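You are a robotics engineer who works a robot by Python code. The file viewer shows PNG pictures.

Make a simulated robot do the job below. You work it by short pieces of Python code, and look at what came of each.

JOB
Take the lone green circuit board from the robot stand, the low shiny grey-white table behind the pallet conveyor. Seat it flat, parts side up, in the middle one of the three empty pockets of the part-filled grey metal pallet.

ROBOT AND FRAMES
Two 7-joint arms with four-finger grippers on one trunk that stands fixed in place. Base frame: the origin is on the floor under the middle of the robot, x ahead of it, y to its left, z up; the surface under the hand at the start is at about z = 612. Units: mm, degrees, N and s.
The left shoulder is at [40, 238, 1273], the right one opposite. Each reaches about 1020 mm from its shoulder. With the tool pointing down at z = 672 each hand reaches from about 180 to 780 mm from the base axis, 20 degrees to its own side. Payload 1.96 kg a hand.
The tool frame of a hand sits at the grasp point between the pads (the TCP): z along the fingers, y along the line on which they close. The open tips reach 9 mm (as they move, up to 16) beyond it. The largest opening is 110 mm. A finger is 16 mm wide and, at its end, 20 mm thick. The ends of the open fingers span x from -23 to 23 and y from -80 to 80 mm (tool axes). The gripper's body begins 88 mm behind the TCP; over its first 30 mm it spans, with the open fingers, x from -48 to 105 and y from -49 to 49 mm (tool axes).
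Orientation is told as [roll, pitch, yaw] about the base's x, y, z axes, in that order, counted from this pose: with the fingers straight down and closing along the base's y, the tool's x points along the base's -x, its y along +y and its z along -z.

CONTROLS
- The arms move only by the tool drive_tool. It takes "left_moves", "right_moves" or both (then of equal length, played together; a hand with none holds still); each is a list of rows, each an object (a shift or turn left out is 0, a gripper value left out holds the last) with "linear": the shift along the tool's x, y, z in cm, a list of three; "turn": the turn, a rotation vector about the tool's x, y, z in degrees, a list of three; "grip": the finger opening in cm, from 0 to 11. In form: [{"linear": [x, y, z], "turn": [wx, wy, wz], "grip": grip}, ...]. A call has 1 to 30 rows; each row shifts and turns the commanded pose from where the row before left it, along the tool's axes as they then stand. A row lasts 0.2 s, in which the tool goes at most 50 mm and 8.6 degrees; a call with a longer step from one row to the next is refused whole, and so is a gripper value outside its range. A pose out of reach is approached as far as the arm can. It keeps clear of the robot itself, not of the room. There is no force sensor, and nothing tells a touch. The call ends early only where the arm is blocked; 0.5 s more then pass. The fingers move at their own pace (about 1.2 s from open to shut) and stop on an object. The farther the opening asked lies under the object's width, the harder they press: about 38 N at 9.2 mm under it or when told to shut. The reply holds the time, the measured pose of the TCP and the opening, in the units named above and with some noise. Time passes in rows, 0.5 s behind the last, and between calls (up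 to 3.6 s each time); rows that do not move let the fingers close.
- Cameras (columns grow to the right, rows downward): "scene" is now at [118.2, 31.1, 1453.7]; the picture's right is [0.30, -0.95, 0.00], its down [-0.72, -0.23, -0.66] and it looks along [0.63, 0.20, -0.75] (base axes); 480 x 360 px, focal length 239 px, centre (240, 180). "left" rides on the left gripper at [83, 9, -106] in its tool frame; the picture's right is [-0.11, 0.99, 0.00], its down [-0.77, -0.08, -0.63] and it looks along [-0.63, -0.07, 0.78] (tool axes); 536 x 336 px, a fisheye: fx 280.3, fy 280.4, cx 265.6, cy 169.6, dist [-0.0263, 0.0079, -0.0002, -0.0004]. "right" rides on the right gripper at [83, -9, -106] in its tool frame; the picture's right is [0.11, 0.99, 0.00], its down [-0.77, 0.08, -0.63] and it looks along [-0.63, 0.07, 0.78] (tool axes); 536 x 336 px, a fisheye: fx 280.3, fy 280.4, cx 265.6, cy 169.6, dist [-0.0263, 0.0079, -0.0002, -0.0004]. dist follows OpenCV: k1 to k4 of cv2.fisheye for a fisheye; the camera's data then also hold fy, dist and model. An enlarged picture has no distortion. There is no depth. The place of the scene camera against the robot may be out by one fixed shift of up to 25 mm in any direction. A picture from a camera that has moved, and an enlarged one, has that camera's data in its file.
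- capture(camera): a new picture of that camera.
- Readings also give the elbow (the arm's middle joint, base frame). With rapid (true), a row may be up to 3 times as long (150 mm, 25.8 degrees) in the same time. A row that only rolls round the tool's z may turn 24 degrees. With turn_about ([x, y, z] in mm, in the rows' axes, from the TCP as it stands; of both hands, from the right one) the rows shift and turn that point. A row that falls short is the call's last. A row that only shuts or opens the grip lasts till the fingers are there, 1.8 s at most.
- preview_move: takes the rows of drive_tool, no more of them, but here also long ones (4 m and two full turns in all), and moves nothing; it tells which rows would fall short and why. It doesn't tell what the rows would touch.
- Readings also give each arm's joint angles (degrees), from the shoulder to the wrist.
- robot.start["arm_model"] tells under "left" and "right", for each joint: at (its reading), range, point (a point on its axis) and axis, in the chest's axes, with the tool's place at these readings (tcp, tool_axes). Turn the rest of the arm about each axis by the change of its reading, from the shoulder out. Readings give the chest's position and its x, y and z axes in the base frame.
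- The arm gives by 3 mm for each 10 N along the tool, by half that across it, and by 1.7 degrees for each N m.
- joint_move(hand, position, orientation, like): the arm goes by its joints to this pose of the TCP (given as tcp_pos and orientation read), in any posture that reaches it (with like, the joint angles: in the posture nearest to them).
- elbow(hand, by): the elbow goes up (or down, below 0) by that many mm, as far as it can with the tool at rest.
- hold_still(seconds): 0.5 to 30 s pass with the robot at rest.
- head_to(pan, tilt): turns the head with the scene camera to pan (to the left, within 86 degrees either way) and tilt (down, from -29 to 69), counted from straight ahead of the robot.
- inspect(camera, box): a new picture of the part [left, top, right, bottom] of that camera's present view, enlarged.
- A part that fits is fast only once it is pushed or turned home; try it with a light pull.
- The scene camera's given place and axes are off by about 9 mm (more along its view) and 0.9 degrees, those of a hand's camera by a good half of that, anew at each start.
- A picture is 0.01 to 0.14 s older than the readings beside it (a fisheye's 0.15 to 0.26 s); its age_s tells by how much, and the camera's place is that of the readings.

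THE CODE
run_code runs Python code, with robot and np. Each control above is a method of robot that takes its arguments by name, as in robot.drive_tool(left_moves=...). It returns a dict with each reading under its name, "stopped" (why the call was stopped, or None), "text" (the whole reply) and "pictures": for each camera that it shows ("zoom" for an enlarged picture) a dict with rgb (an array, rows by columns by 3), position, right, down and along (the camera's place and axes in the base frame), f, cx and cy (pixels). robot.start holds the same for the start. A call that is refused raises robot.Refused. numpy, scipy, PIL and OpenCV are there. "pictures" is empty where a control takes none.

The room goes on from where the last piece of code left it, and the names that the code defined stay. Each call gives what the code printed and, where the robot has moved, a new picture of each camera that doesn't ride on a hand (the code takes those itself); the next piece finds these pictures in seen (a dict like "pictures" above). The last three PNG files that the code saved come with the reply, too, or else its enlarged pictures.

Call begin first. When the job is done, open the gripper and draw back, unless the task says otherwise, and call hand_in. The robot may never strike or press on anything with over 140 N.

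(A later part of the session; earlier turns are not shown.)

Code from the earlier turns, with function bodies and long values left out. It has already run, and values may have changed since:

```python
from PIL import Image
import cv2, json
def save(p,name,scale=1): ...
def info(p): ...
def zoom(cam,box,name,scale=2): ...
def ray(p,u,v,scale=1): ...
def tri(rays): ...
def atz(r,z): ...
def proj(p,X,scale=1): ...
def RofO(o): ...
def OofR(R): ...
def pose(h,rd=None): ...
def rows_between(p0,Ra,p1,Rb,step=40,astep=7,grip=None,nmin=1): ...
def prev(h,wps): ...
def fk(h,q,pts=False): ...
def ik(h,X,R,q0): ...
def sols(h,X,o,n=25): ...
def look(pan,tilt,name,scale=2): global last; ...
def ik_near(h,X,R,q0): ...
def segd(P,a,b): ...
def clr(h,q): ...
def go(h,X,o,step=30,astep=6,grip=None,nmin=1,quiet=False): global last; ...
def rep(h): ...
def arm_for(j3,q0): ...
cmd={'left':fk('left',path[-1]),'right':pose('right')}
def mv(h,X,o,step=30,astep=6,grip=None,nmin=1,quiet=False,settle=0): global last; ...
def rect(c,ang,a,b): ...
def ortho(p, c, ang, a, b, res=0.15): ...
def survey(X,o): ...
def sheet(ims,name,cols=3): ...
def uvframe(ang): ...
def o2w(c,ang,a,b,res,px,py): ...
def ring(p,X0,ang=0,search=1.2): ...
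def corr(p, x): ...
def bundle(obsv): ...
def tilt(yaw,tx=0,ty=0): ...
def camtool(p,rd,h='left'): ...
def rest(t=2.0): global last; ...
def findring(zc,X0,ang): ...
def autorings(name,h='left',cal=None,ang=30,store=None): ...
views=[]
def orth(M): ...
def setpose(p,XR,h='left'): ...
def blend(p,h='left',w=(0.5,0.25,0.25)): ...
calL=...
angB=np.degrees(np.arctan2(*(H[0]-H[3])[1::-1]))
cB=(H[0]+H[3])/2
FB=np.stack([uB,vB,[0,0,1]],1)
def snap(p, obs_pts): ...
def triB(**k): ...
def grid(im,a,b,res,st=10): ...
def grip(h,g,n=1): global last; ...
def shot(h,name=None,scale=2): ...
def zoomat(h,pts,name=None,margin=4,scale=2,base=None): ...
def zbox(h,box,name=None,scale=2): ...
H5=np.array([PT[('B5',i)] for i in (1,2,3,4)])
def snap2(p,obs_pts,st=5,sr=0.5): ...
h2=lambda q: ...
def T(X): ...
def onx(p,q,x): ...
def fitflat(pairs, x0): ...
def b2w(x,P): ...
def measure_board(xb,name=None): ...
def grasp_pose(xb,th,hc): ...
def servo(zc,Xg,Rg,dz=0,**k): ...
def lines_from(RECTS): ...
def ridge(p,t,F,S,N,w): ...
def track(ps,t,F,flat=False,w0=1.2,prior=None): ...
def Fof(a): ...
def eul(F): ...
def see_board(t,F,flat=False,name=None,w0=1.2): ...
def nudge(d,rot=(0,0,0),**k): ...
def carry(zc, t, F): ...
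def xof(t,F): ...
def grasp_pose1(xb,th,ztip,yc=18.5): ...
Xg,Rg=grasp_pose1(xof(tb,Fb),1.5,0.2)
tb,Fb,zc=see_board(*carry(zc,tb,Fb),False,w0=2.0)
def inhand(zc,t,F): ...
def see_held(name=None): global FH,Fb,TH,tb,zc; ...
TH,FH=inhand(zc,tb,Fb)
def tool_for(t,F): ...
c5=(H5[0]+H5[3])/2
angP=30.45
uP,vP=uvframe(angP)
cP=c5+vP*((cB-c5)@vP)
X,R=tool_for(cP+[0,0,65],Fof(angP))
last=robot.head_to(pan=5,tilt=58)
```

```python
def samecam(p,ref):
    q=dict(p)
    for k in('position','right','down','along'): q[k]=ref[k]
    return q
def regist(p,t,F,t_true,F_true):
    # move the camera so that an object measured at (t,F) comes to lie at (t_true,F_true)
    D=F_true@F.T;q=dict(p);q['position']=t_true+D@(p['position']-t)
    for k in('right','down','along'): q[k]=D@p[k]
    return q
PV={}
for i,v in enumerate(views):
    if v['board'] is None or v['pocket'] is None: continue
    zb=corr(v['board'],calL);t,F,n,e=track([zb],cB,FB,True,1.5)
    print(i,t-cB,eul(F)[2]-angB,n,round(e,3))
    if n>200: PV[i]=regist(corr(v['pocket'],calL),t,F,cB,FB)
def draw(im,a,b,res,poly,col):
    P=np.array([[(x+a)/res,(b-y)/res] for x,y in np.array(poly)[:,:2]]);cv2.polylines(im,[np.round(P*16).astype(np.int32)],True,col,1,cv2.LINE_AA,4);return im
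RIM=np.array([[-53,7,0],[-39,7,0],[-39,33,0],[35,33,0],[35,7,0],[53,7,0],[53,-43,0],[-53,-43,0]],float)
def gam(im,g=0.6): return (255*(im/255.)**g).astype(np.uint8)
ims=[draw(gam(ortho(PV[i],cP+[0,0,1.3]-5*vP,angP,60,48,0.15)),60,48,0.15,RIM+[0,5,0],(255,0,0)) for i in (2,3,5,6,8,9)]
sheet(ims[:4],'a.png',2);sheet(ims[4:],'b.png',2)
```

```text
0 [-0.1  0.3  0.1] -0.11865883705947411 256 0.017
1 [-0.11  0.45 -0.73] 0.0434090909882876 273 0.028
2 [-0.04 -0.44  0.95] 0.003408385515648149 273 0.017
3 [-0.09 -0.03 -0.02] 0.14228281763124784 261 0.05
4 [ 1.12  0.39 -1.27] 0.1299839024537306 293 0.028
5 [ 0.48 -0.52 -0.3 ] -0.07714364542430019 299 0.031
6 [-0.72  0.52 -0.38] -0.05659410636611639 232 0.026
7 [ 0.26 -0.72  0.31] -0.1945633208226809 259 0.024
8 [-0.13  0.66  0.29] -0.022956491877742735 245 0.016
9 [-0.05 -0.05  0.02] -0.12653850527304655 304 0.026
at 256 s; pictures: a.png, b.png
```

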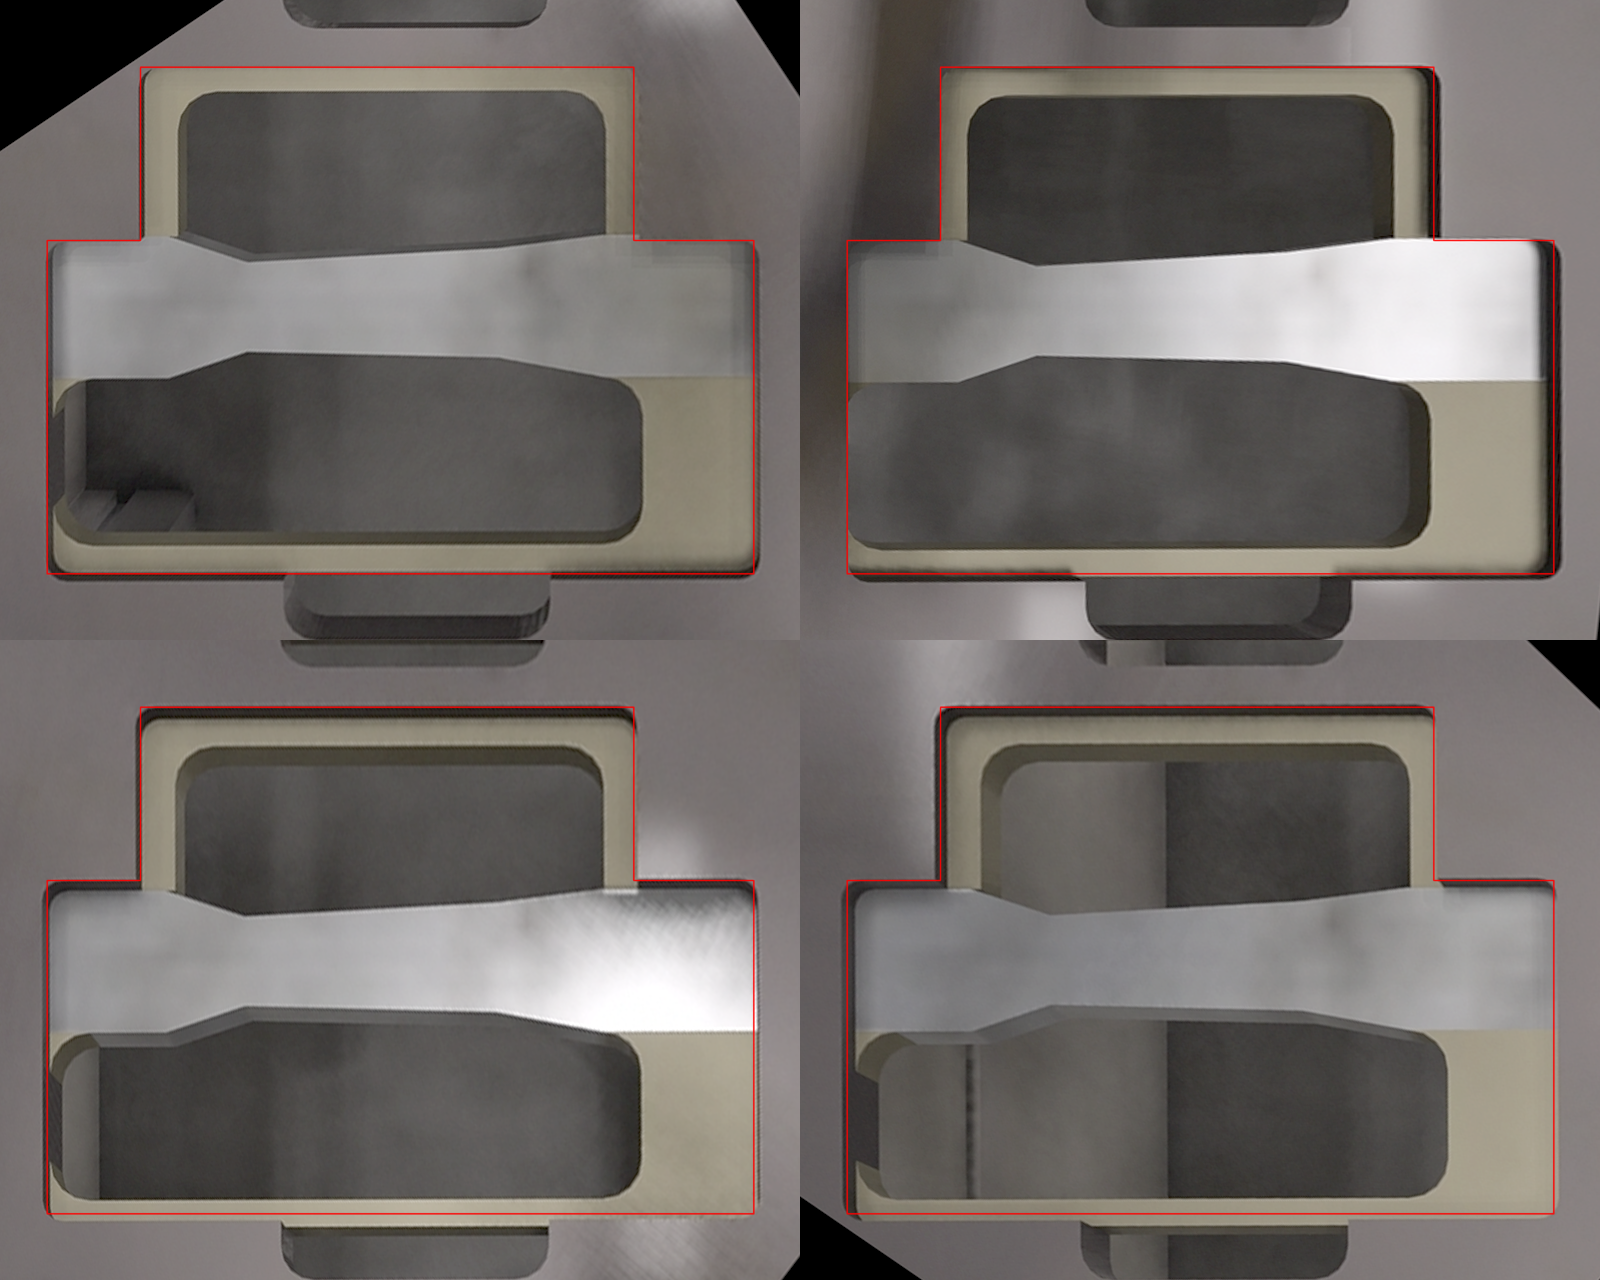

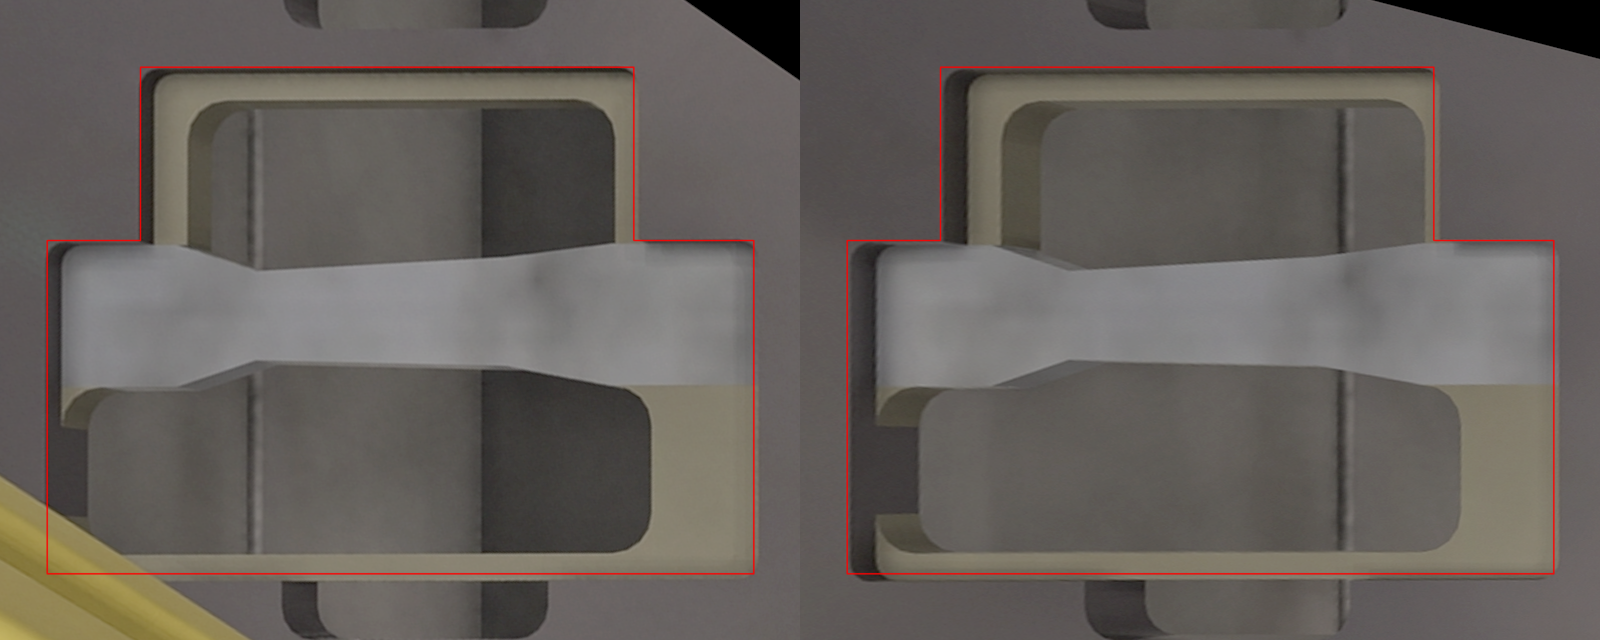

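```python
cT=cP+0.2*uP-0.45*vP;FT=Fof(angP)
def where(verbose=True):
    global zb3,DD,zreg
    see_held();b=shot('left')
    z=zoomat('left',np.array([[-47,2,0],[47,2,0],[-47,-42,0],[47,-42,0]])@FB.T+cB,margin=5,base=corr(b,calL));zb3=samecam(corr(z,calL),zc)
    best=None
    for dx,dy,dz in [(0,0,0),(1.5,0,0),(-1.5,0,0),(0,1.5,0),(0,-1.5,0),(0,0,1.5),(0,0,-1.5)]:
        c=track([zb3],cB+[dx,dy,dz],FB,True,1.2)
        if best is None or c[2]>best[2]: best=c
        if best[2]>225: break
    t,F,n,e=best;D=FB@F.T;tt=cB+D@(tb-t);FF=D@Fb
    zreg=regist(zc,t,F,cB,FB)
    print('B3 seen off by',t-cB,round(eul(F)[2]-angB,2),n,round(e,3),'-> held board in pocket frame',(tt-cT)@FT,eul(FT.T@FF))
    return tt,FF
def correct(tt,FF,dz,**k):
    Xc,Rc=cmd['left'];D=FT@FF.T;piv=Xc+Rc@TH
    return mv('left',piv+(cT+[0,0,dz]-tt)+D@(Xc-piv),D@Rc,**k)
tt,FF=where()
correct(tt,FF,14,step=6);rest();tt,FF=where()
shot('left','a.png')
zoomat('right',rect(cT-5*vP,angP,60,45)+rect(cT+[0,0,25],angP,60,45),'b.png')
Image.fromarray(draw(gam(ortho(zreg,cT+[0,0,1.3]-10*vP,angP,66,45,0.12)),66,45,0.12,np.array([[-53.5,7.5],[-39.5,7.5],[-39.5,33.5],[35.5,33.5],[35.5,7.5],[53.5,7.5],[53.5,-43.5],[-53.5,-43.5]])+[0,10],(255,0,0))).save('c.png')
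```

```text
board [417.1   30.03 913.3 ] [ 0.18 -0.03 30.42] 299 0.024 | connector centre in tool [12.84 -0.8   9.08] axes in tool [  0.79   1.54 179.28]
B3 seen off by [0.81 1.61 0.16] -0.05 306 0.036 -> held board in pocket frame [-2.11  0.38 63.74] [ 0.18 -0.03  0.01]
left [399.0, 57.1, 878.7] [-1.0, 1.2, 119.6] 64.9 err [-0.95  0.36 -0.31] [ 0.55 -0.01 -0.1 ] elbow [471.0, 341.0, 1292.2] q [95.3, 16.5, -126.7, 125.2, -128.3, 68.9, 33.6] stopped None
board [419.42  30.73 864.38] [ 0.07  0.   30.41] 298 0.025 | connector centre in tool [12.84 -0.81  9.09] axes in tool [  0.8    1.55 179.28]
B3 seen off by [0.14 1.91 0.02] -0.1 269 0.041 -> held board in pocket frame [ 0.68 -0.93 14.97] [0.07 0.   0.06]
at 260 s; pictures: scene, a.png, b.png, c.png
```

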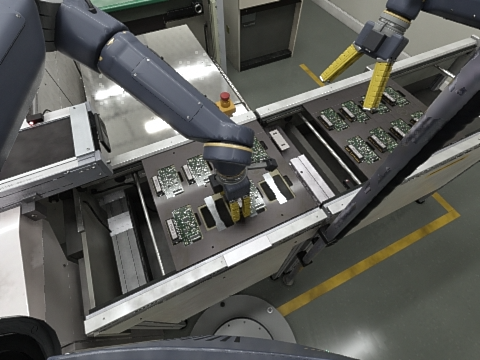

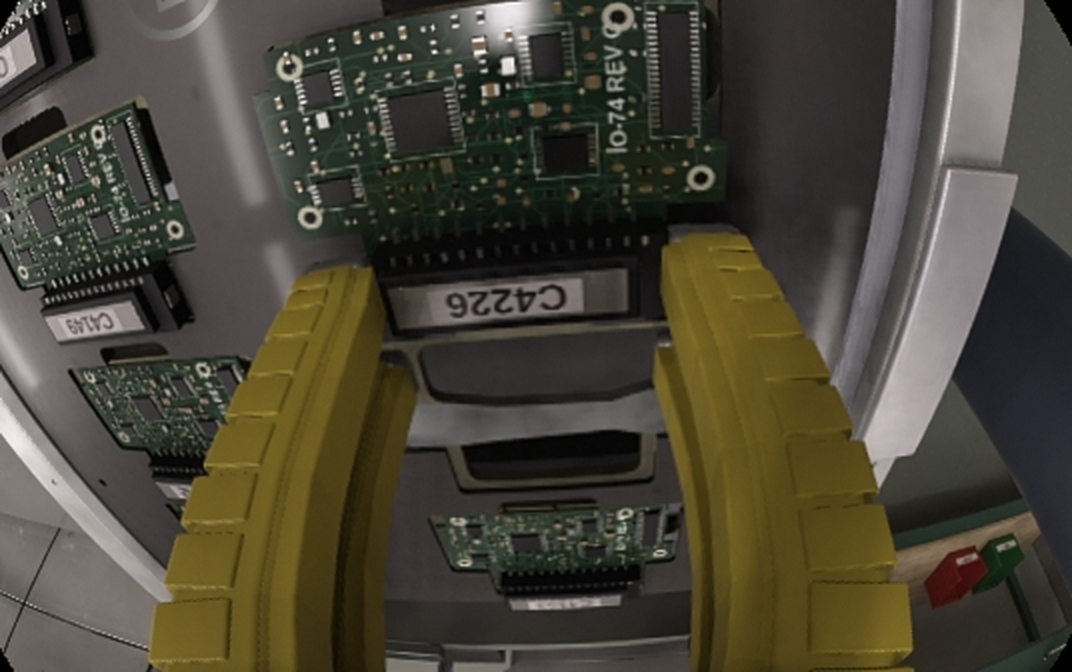

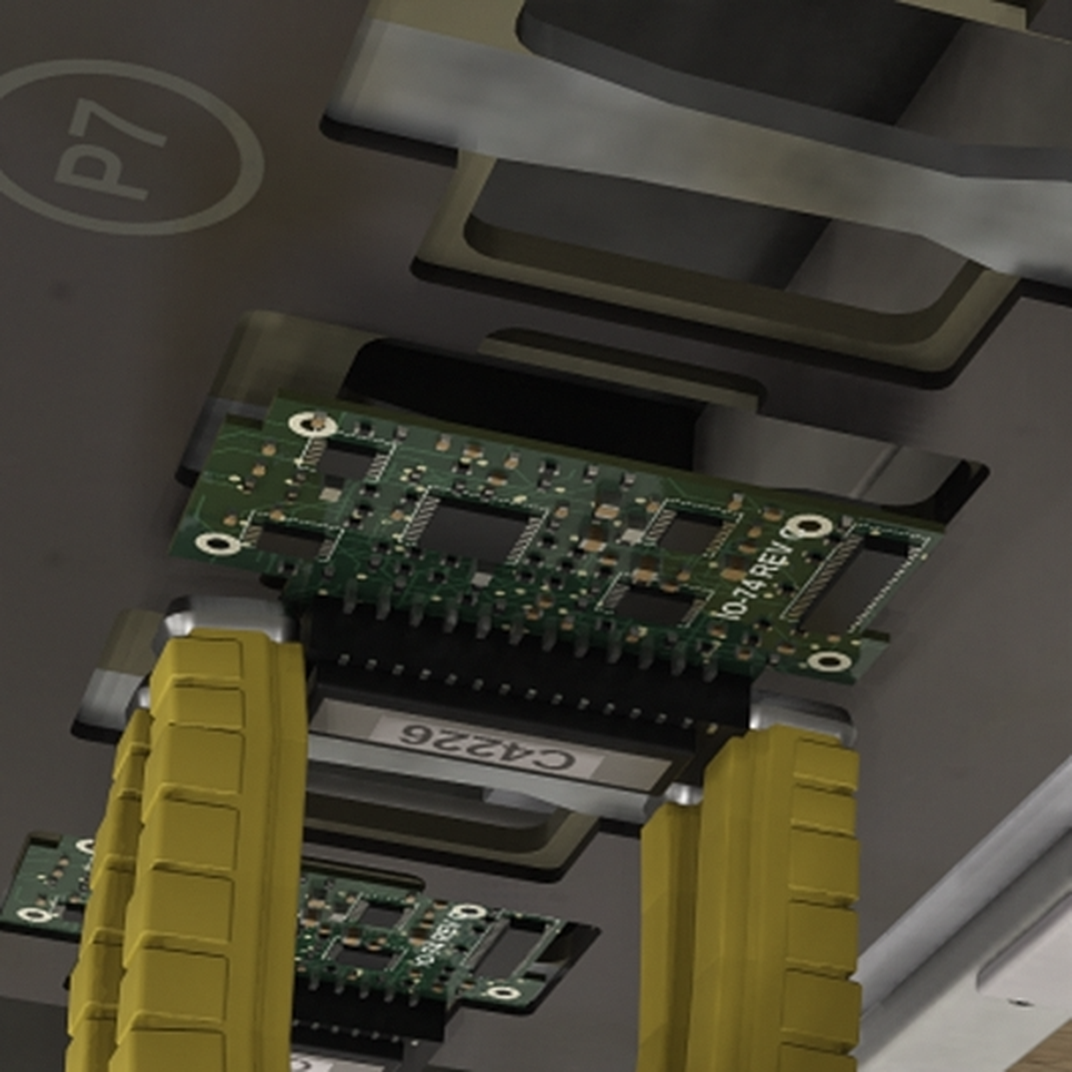

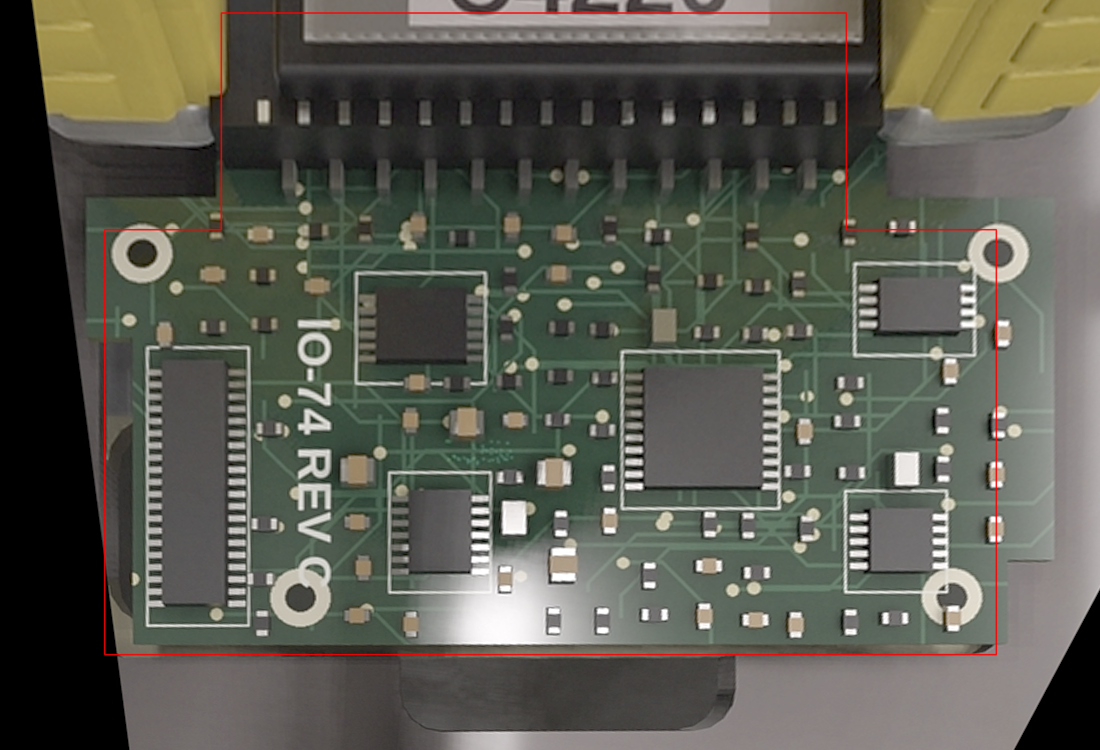

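```python
RIM2=np.array([[-53.5,7.5],[-39.5,7.5],[-39.5,33.5],[35.5,33.5],[35.5,7.5],[53.5,7.5],[53.5,-43.5],[-53.5,-43.5]])
def show(lines=True):
    zoomat('right',rect(cT-5*vP,angP,58,42)+rect(cT+[0,0,10],angP,58,42),'b.png')
    z=samecam(zbox('left',[115,0,385,150]),zreg)
    im=gam(ortho(z,cT+[0,0,1.3]-15*vP,angP,62,40,0.1))
    if lines:
        for x,y in RIM2: cv2.drawMarker(im,(int((x+62)/0.1),int((40-y-15)/0.1)),(255,0,0),cv2.MARKER_CROSS,14,1)
    Image.fromarray(im).save('c.png')
correct(tt,FF,6,step=2.5);rest();tt,FF=where()
for i in range(3):
    d=(tt-cT)@FT
    if np.abs(d[:2]).max()<0.45: break
    correct(tt,FF,5.5,step=2.5);rest();tt,FF=where()
show()
```

```text
left [398.8, 57.3, 868.8] [-1.0, 1.2, 119.6] 64.9 err [-0.12  0.07 -1.2 ] [ 0.6   0.03 -0.03] elbow [472.4, 338.4, 1283.7] q [94.4, 16.3, -127.1, 124.6, -129.3, 68.7, 33.8] stopped None
board [418.81  30.7  855.24] [ 0.07 -0.02 30.39] 299 0.025 | connector centre in tool [12.84 -0.81  9.1 ] axes in tool [  0.79   1.57 179.28]
B3 seen off by [-0.01  1.96 -0.68] -0.11 242 0.037 -> held board in pocket frame [ 0.24 -0.8   6.51] [ 0.07 -0.02  0.05]
left [398.4, 57.4, 869.6] [-1.0, 1.3, 119.6] 64.9 err [ 0.08 -0.43  0.65] [ 0.58 -0.    0.02] elbow [473.5, 337.2, 1286.4] q [94.3, 16.3, -127.1, 124.7, -129.6, 68.8, 34.1] stopped None
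board [418.21  30.98 854.88] [ 0.01 -0.04 30.37] 299 0.026 | connector centre in tool [12.84 -0.81  9.1 ] axes in tool [  0.79   1.57 179.28]
B3 seen off by [0.3  2.25 0.23] -0.12 237 0.031 -> held board in pocket frame [-0.55 -0.38  5.25] [ 0.01 -0.04  0.05]
left [398.4, 58.3, 869.6] [-0.7, 1.7, 119.5] 64.9 err [-0.23 -0.16  0.4 ] [ 0.11  0.03 -0.04] elbow [472.9, 341.7, 1285.5] q [94.2, 16.8, -127.1, 124.8, -129.7, 68.3, 33.9] stopped None
board [418.49  31.65 855.02] [-0.21  0.12 30.31] 298 0.027 | connector centre in tool [12.84 -0.81  9.11] axes in tool [  0.8    1.57 179.28]
B3 seen off by [-0.37  1.67  0.38] -0.16 247 0.029 -> held board in pocket frame [0.9  0.13 5.24] [-0.21  0.12  0.02]
left [397.7, 56.4, 870.6] [-1.0, 1.1, 119.6] 64.9 err [-0.24 -1.43  1.02] [0.54 0.06 0.09] elbow [473.7, 336.4, 1285.5] q [94.7, 16.1, -127.8, 124.8, -129.3, 68.0, 34.6] stopped None
board [417.82  31.   855.26] [ 0.16 -0.04 30.33] 298 0.026 | connector centre in tool [12.84 -0.81  9.12] axes in tool [  0.8    1.57 179.28]
B3 seen off by [0.01 1.13 0.8 ] -0.17 236 0.036 -> held board in pocket frame [-0.06  0.55  5.06] [ 0.16 -0.04  0.04]
at 271 s; pictures: scene, b.png, c.png
```

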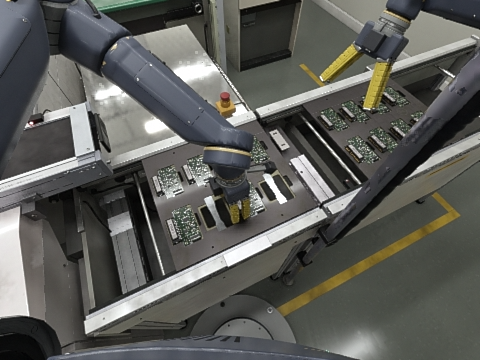

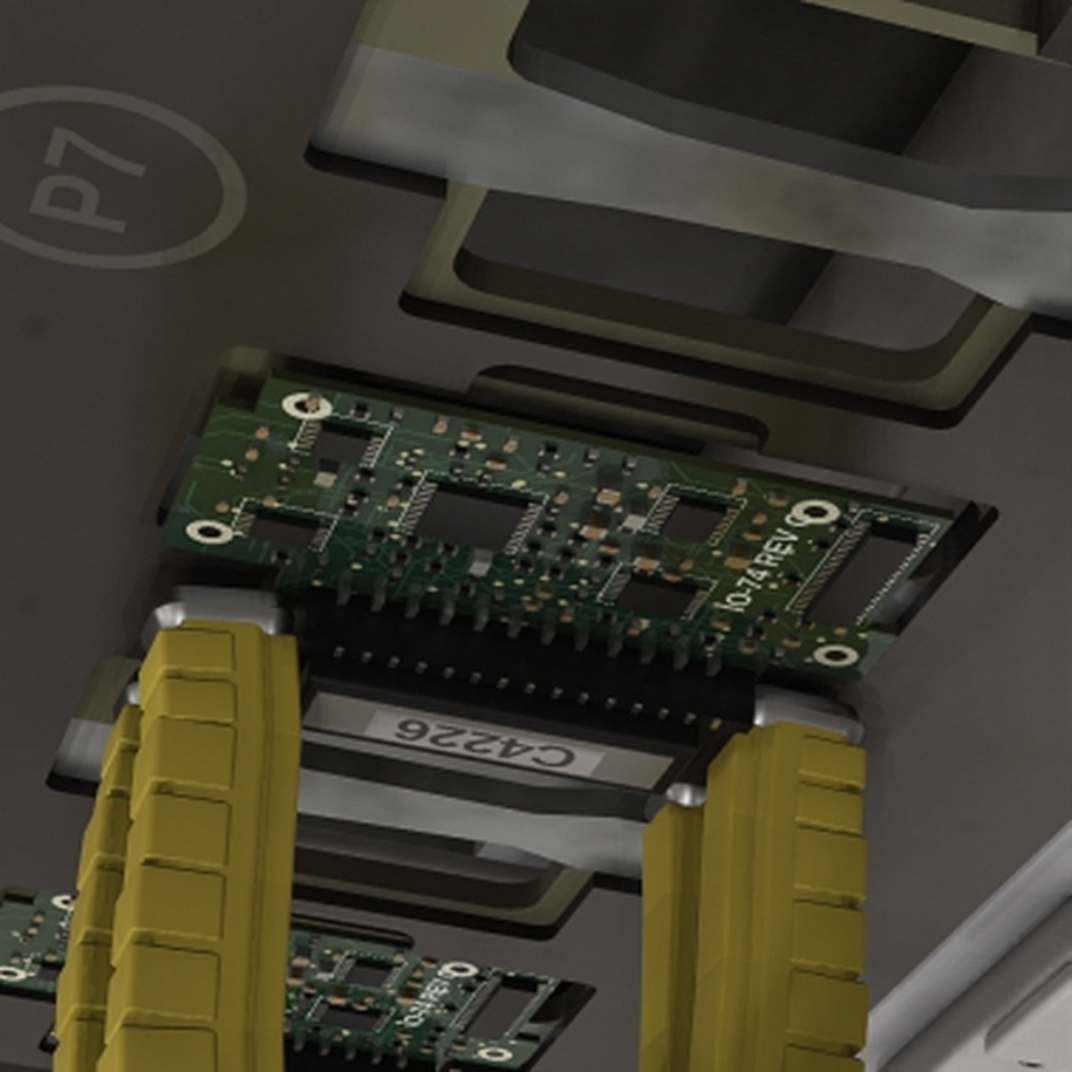

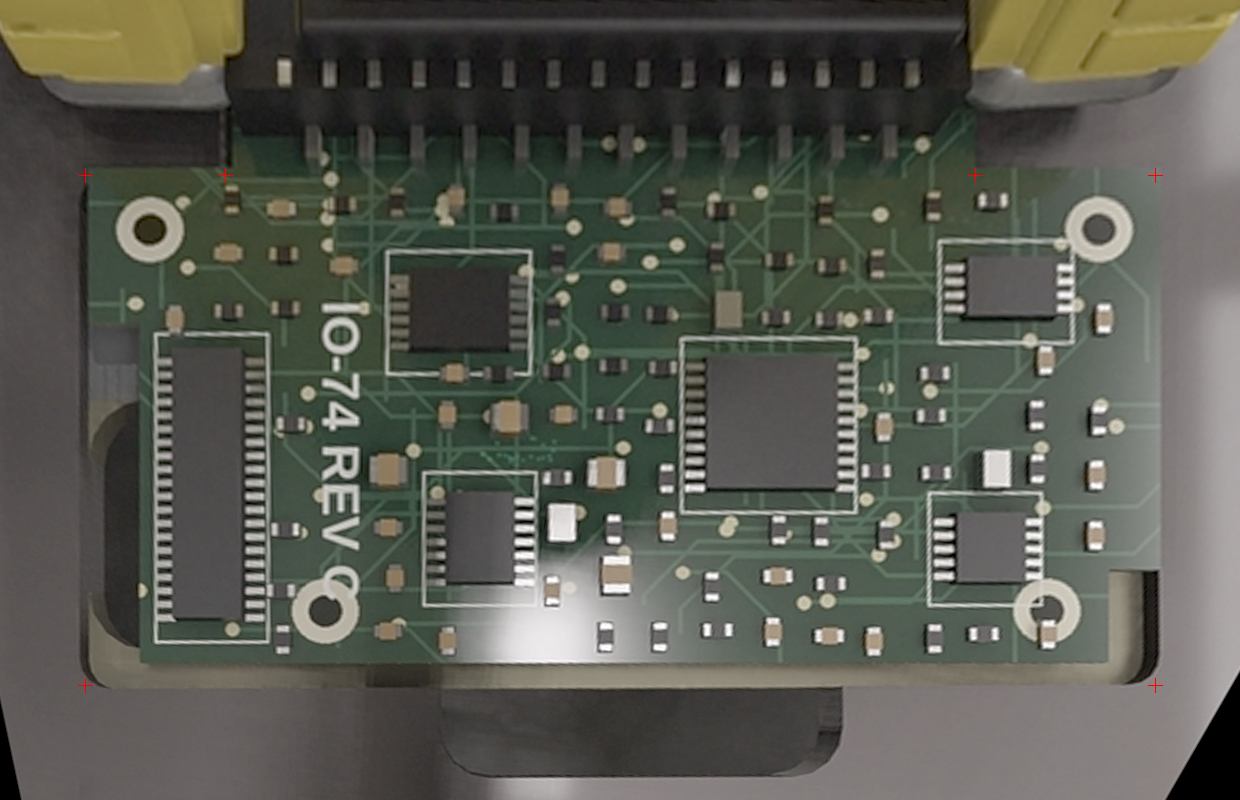

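```python
nudge(-0.4*vP+[0,0,-1.5],step=1);rest();tt,FF=where()
d=(tt-cT)@FT
if np.abs(d[:2]).max()<0.8:
    nudge([0,0,-2.0],step=0.7);rest();tt,FF=where()
show()
```

```text
left [397.9, 57.2, 867.6] [-1.0, 1.1, 119.6] 64.9 err [-0.24 -0.29 -0.48] [0.54 0.06 0.09] elbow [472.7, 333.3, 1285.4] q [94.5, 16.0, -127.8, 124.6, -129.5, 68.0, 34.7] stopped None
board [417.66  31.17 853.41] [ 0.19 -0.05 30.34] 299 0.026 | connector centre in tool [12.84 -0.81  9.13] axes in tool [  0.8    1.57 179.28]
B3 seen off by [-0.28 -0.03  1.35] 1.69 138 0.115 -> held board in pocket frame [0.84 6.41 2.66] [ 0.19 -0.05 -1.8 ]
at 274 s; pictures: scene, b.png, c.png
```

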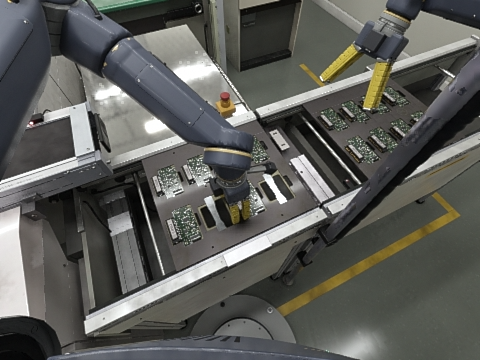

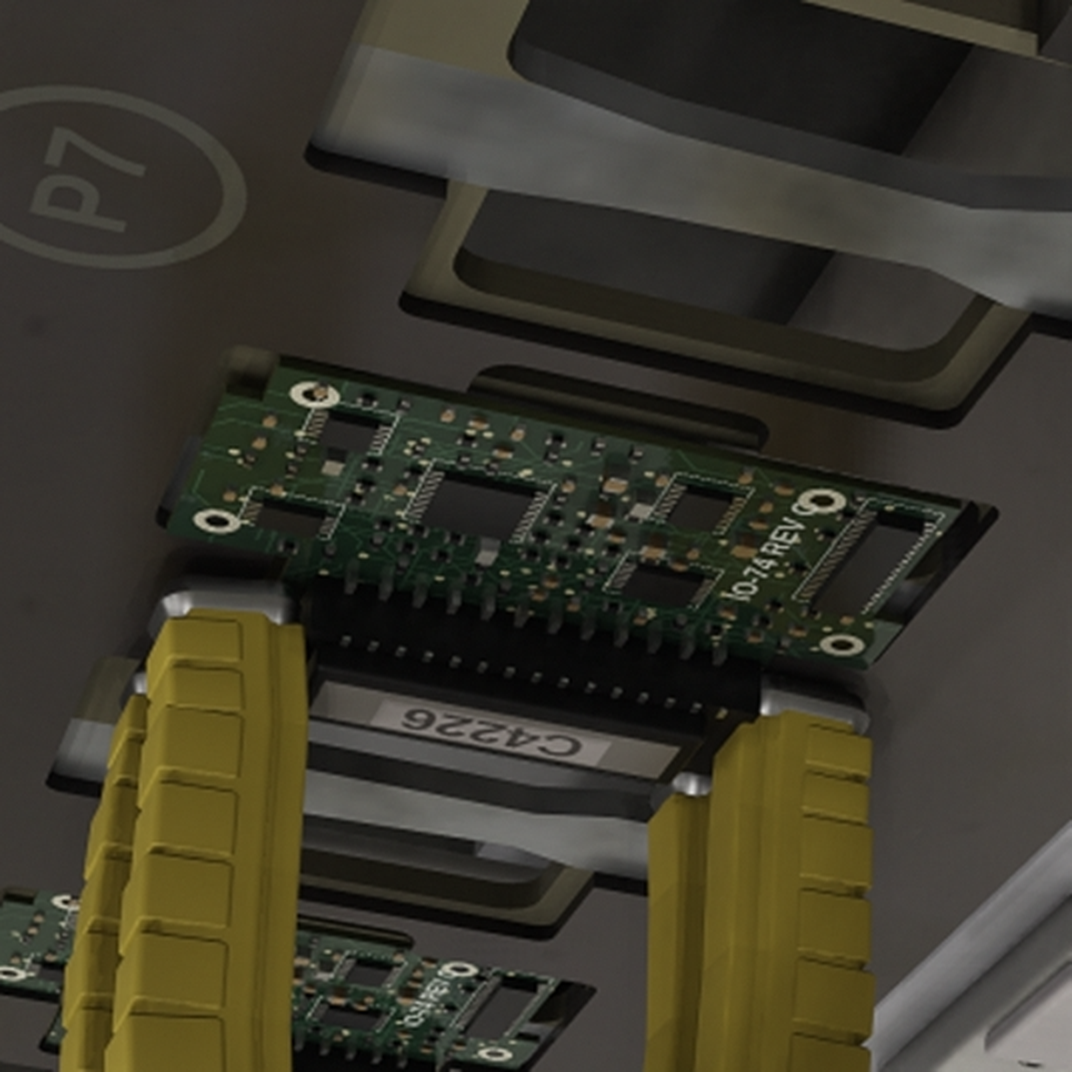

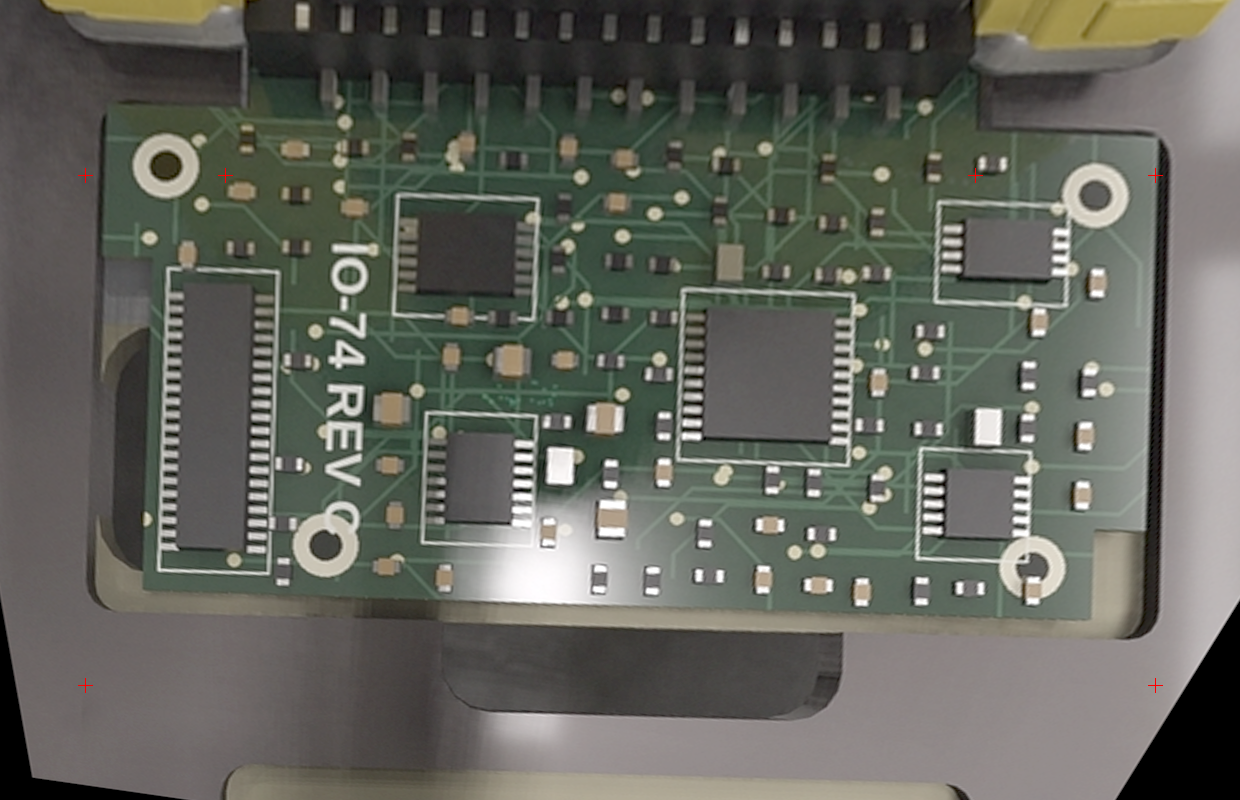

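```python
def direct(name='c.png',dz=0):
    z=samecam(zbox('left',[115,0,385,150]),zc)
    q=regist(z,tb,Fb,np.zeros(3),np.eye(3))
    im=gam(ortho(q,[0,-17,dz],0,60,34,0.08),0.5)
    for x in (-55,-54,-53,-52,52,53,54,55):
        X=int(round((x+60)/0.08));cv2.line(im,(X,380),(X,392),(255,0,0),1)
    for y in (6,7,8,9,-42,-43,-44,-45):
        Y=int(round((34-y-17)/0.08))
        for X in (150,1310): cv2.line(im,(X,Y),(X+12,Y),(255,0,0),1)
    Image.fromarray(im).save(name);return q
q=direct(dz=-1.0)
zoomat('scene',rect(cT-5*vP,angP,62,45),'a.png');
```

```text
at 274 s; pictures: c.png, a.png
```

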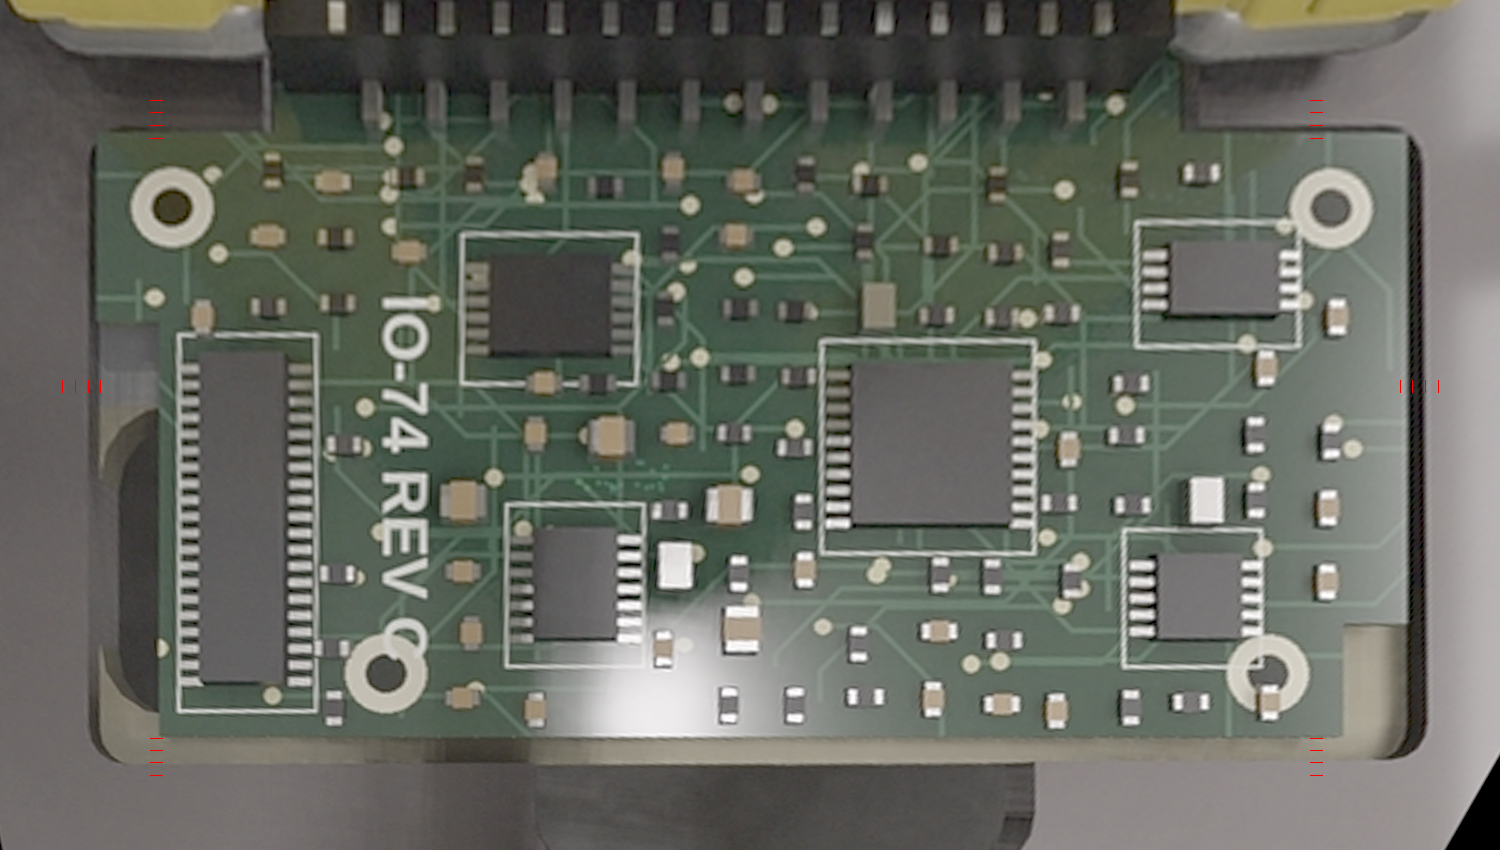

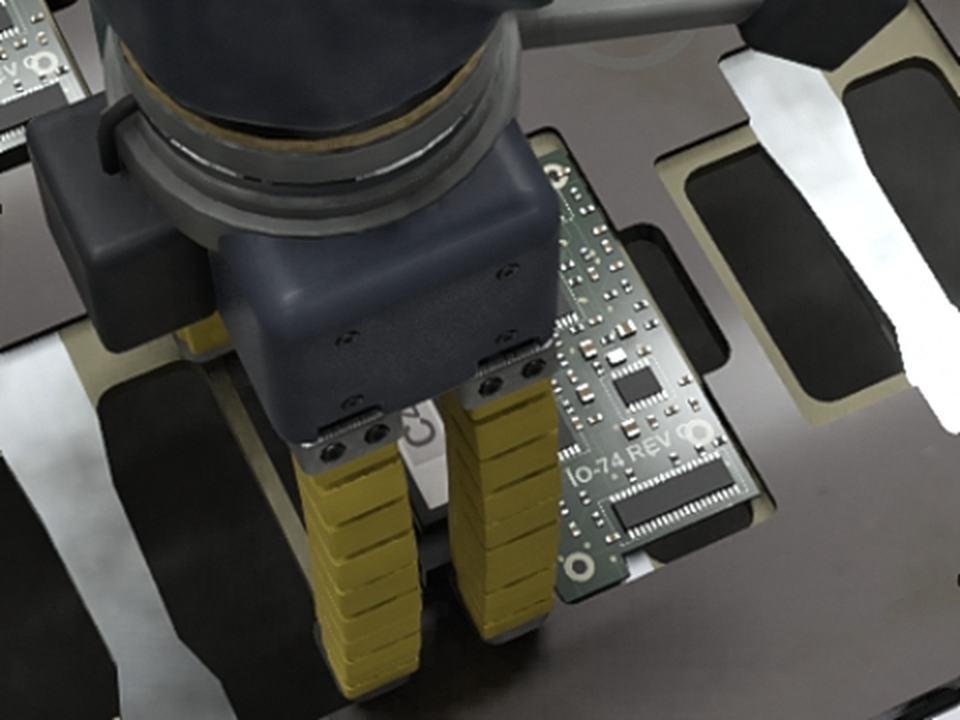

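```python
def nudge_board(d,yaw=0,**k):
    Xc,Rc=cmd['left'];D=Fof(yaw);piv=Xc+Rc@TH+FT@[0,-10,0]
    return mv('left',piv+FT@np.array(d,float)+D@(Xc-piv),D@Rc,**k)
nudge_board([0.5,-0.45,-1.5],0.2,step=0.6);rest();see_held()
q=direct(dz=0)
zoomat('right',rect(cT-5*vP,angP,58,42)+rect(cT+[0,0,10],angP,58,42),'b.png');
```

```text
left [399.3, 57.0, 867.2] [-0.7, 1.3, 119.6] 64.9 err [ 0.62 -0.27  0.62] [ 0.22  0.22 -0.12] elbow [472.7, 336.1, 1287.3] q [94.4, 16.1, -127.8, 124.4, -129.2, 67.9, 34.3] stopped None
board [418.68  30.96 852.02] [ 0.13  0.07 30.42] 299 0.027 | connector centre in tool [12.84 -0.81  9.14] axes in tool [  0.8    1.57 179.28]
at 276 s; pictures: scene, c.png, b.png
```

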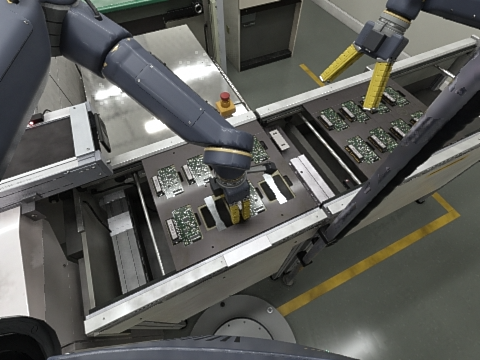

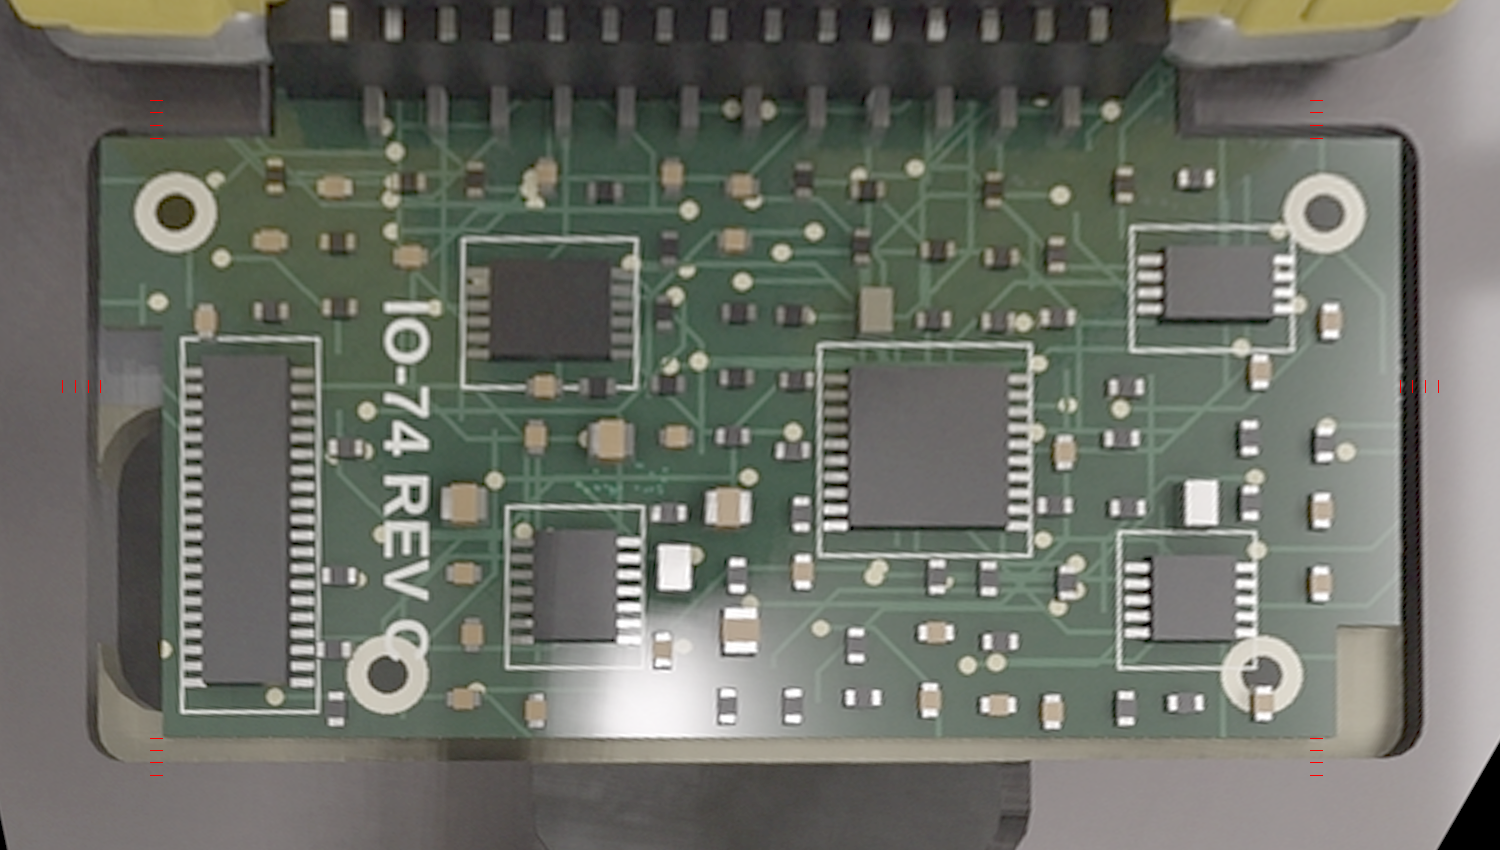

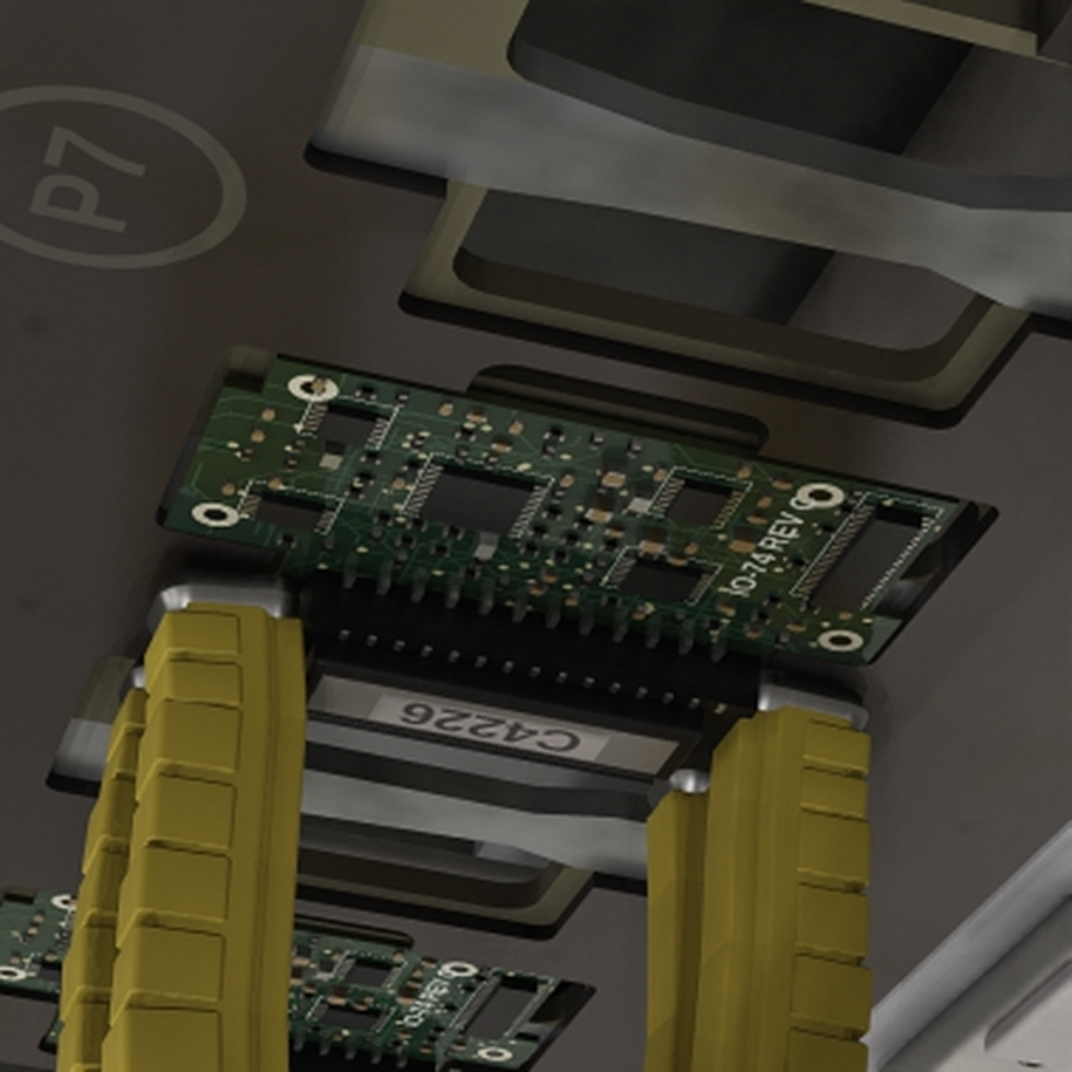

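```python
nudge_board([0.2,-0.2,-1.7],0.1,step=0.5);rest();see_held()
q=direct(dz=1.0)
zoomat('right',rect(cT-5*vP,angP,58,42)+rect(cT+[0,0,10],angP,58,42),'b.png');
```

```text
left [399.3, 57.0, 866.9] [-0.6, 0.9, 119.7] 64.9 err [ 0.41 -0.15  2.02] [ 0.52  0.51 -0.12] elbow [472.7, 336.1, 1287.3] q [94.3, 16.2, -127.7, 124.3, -128.9, 67.7, 34.1] stopped None
board [418.76  30.69 851.31] [ 0.22  0.16 30.51] 299 0.029 | connector centre in tool [12.84 -0.82  9.12] axes in tool [  0.82   1.59 179.29]
at 279 s; pictures: scene, c.png, b.png
```

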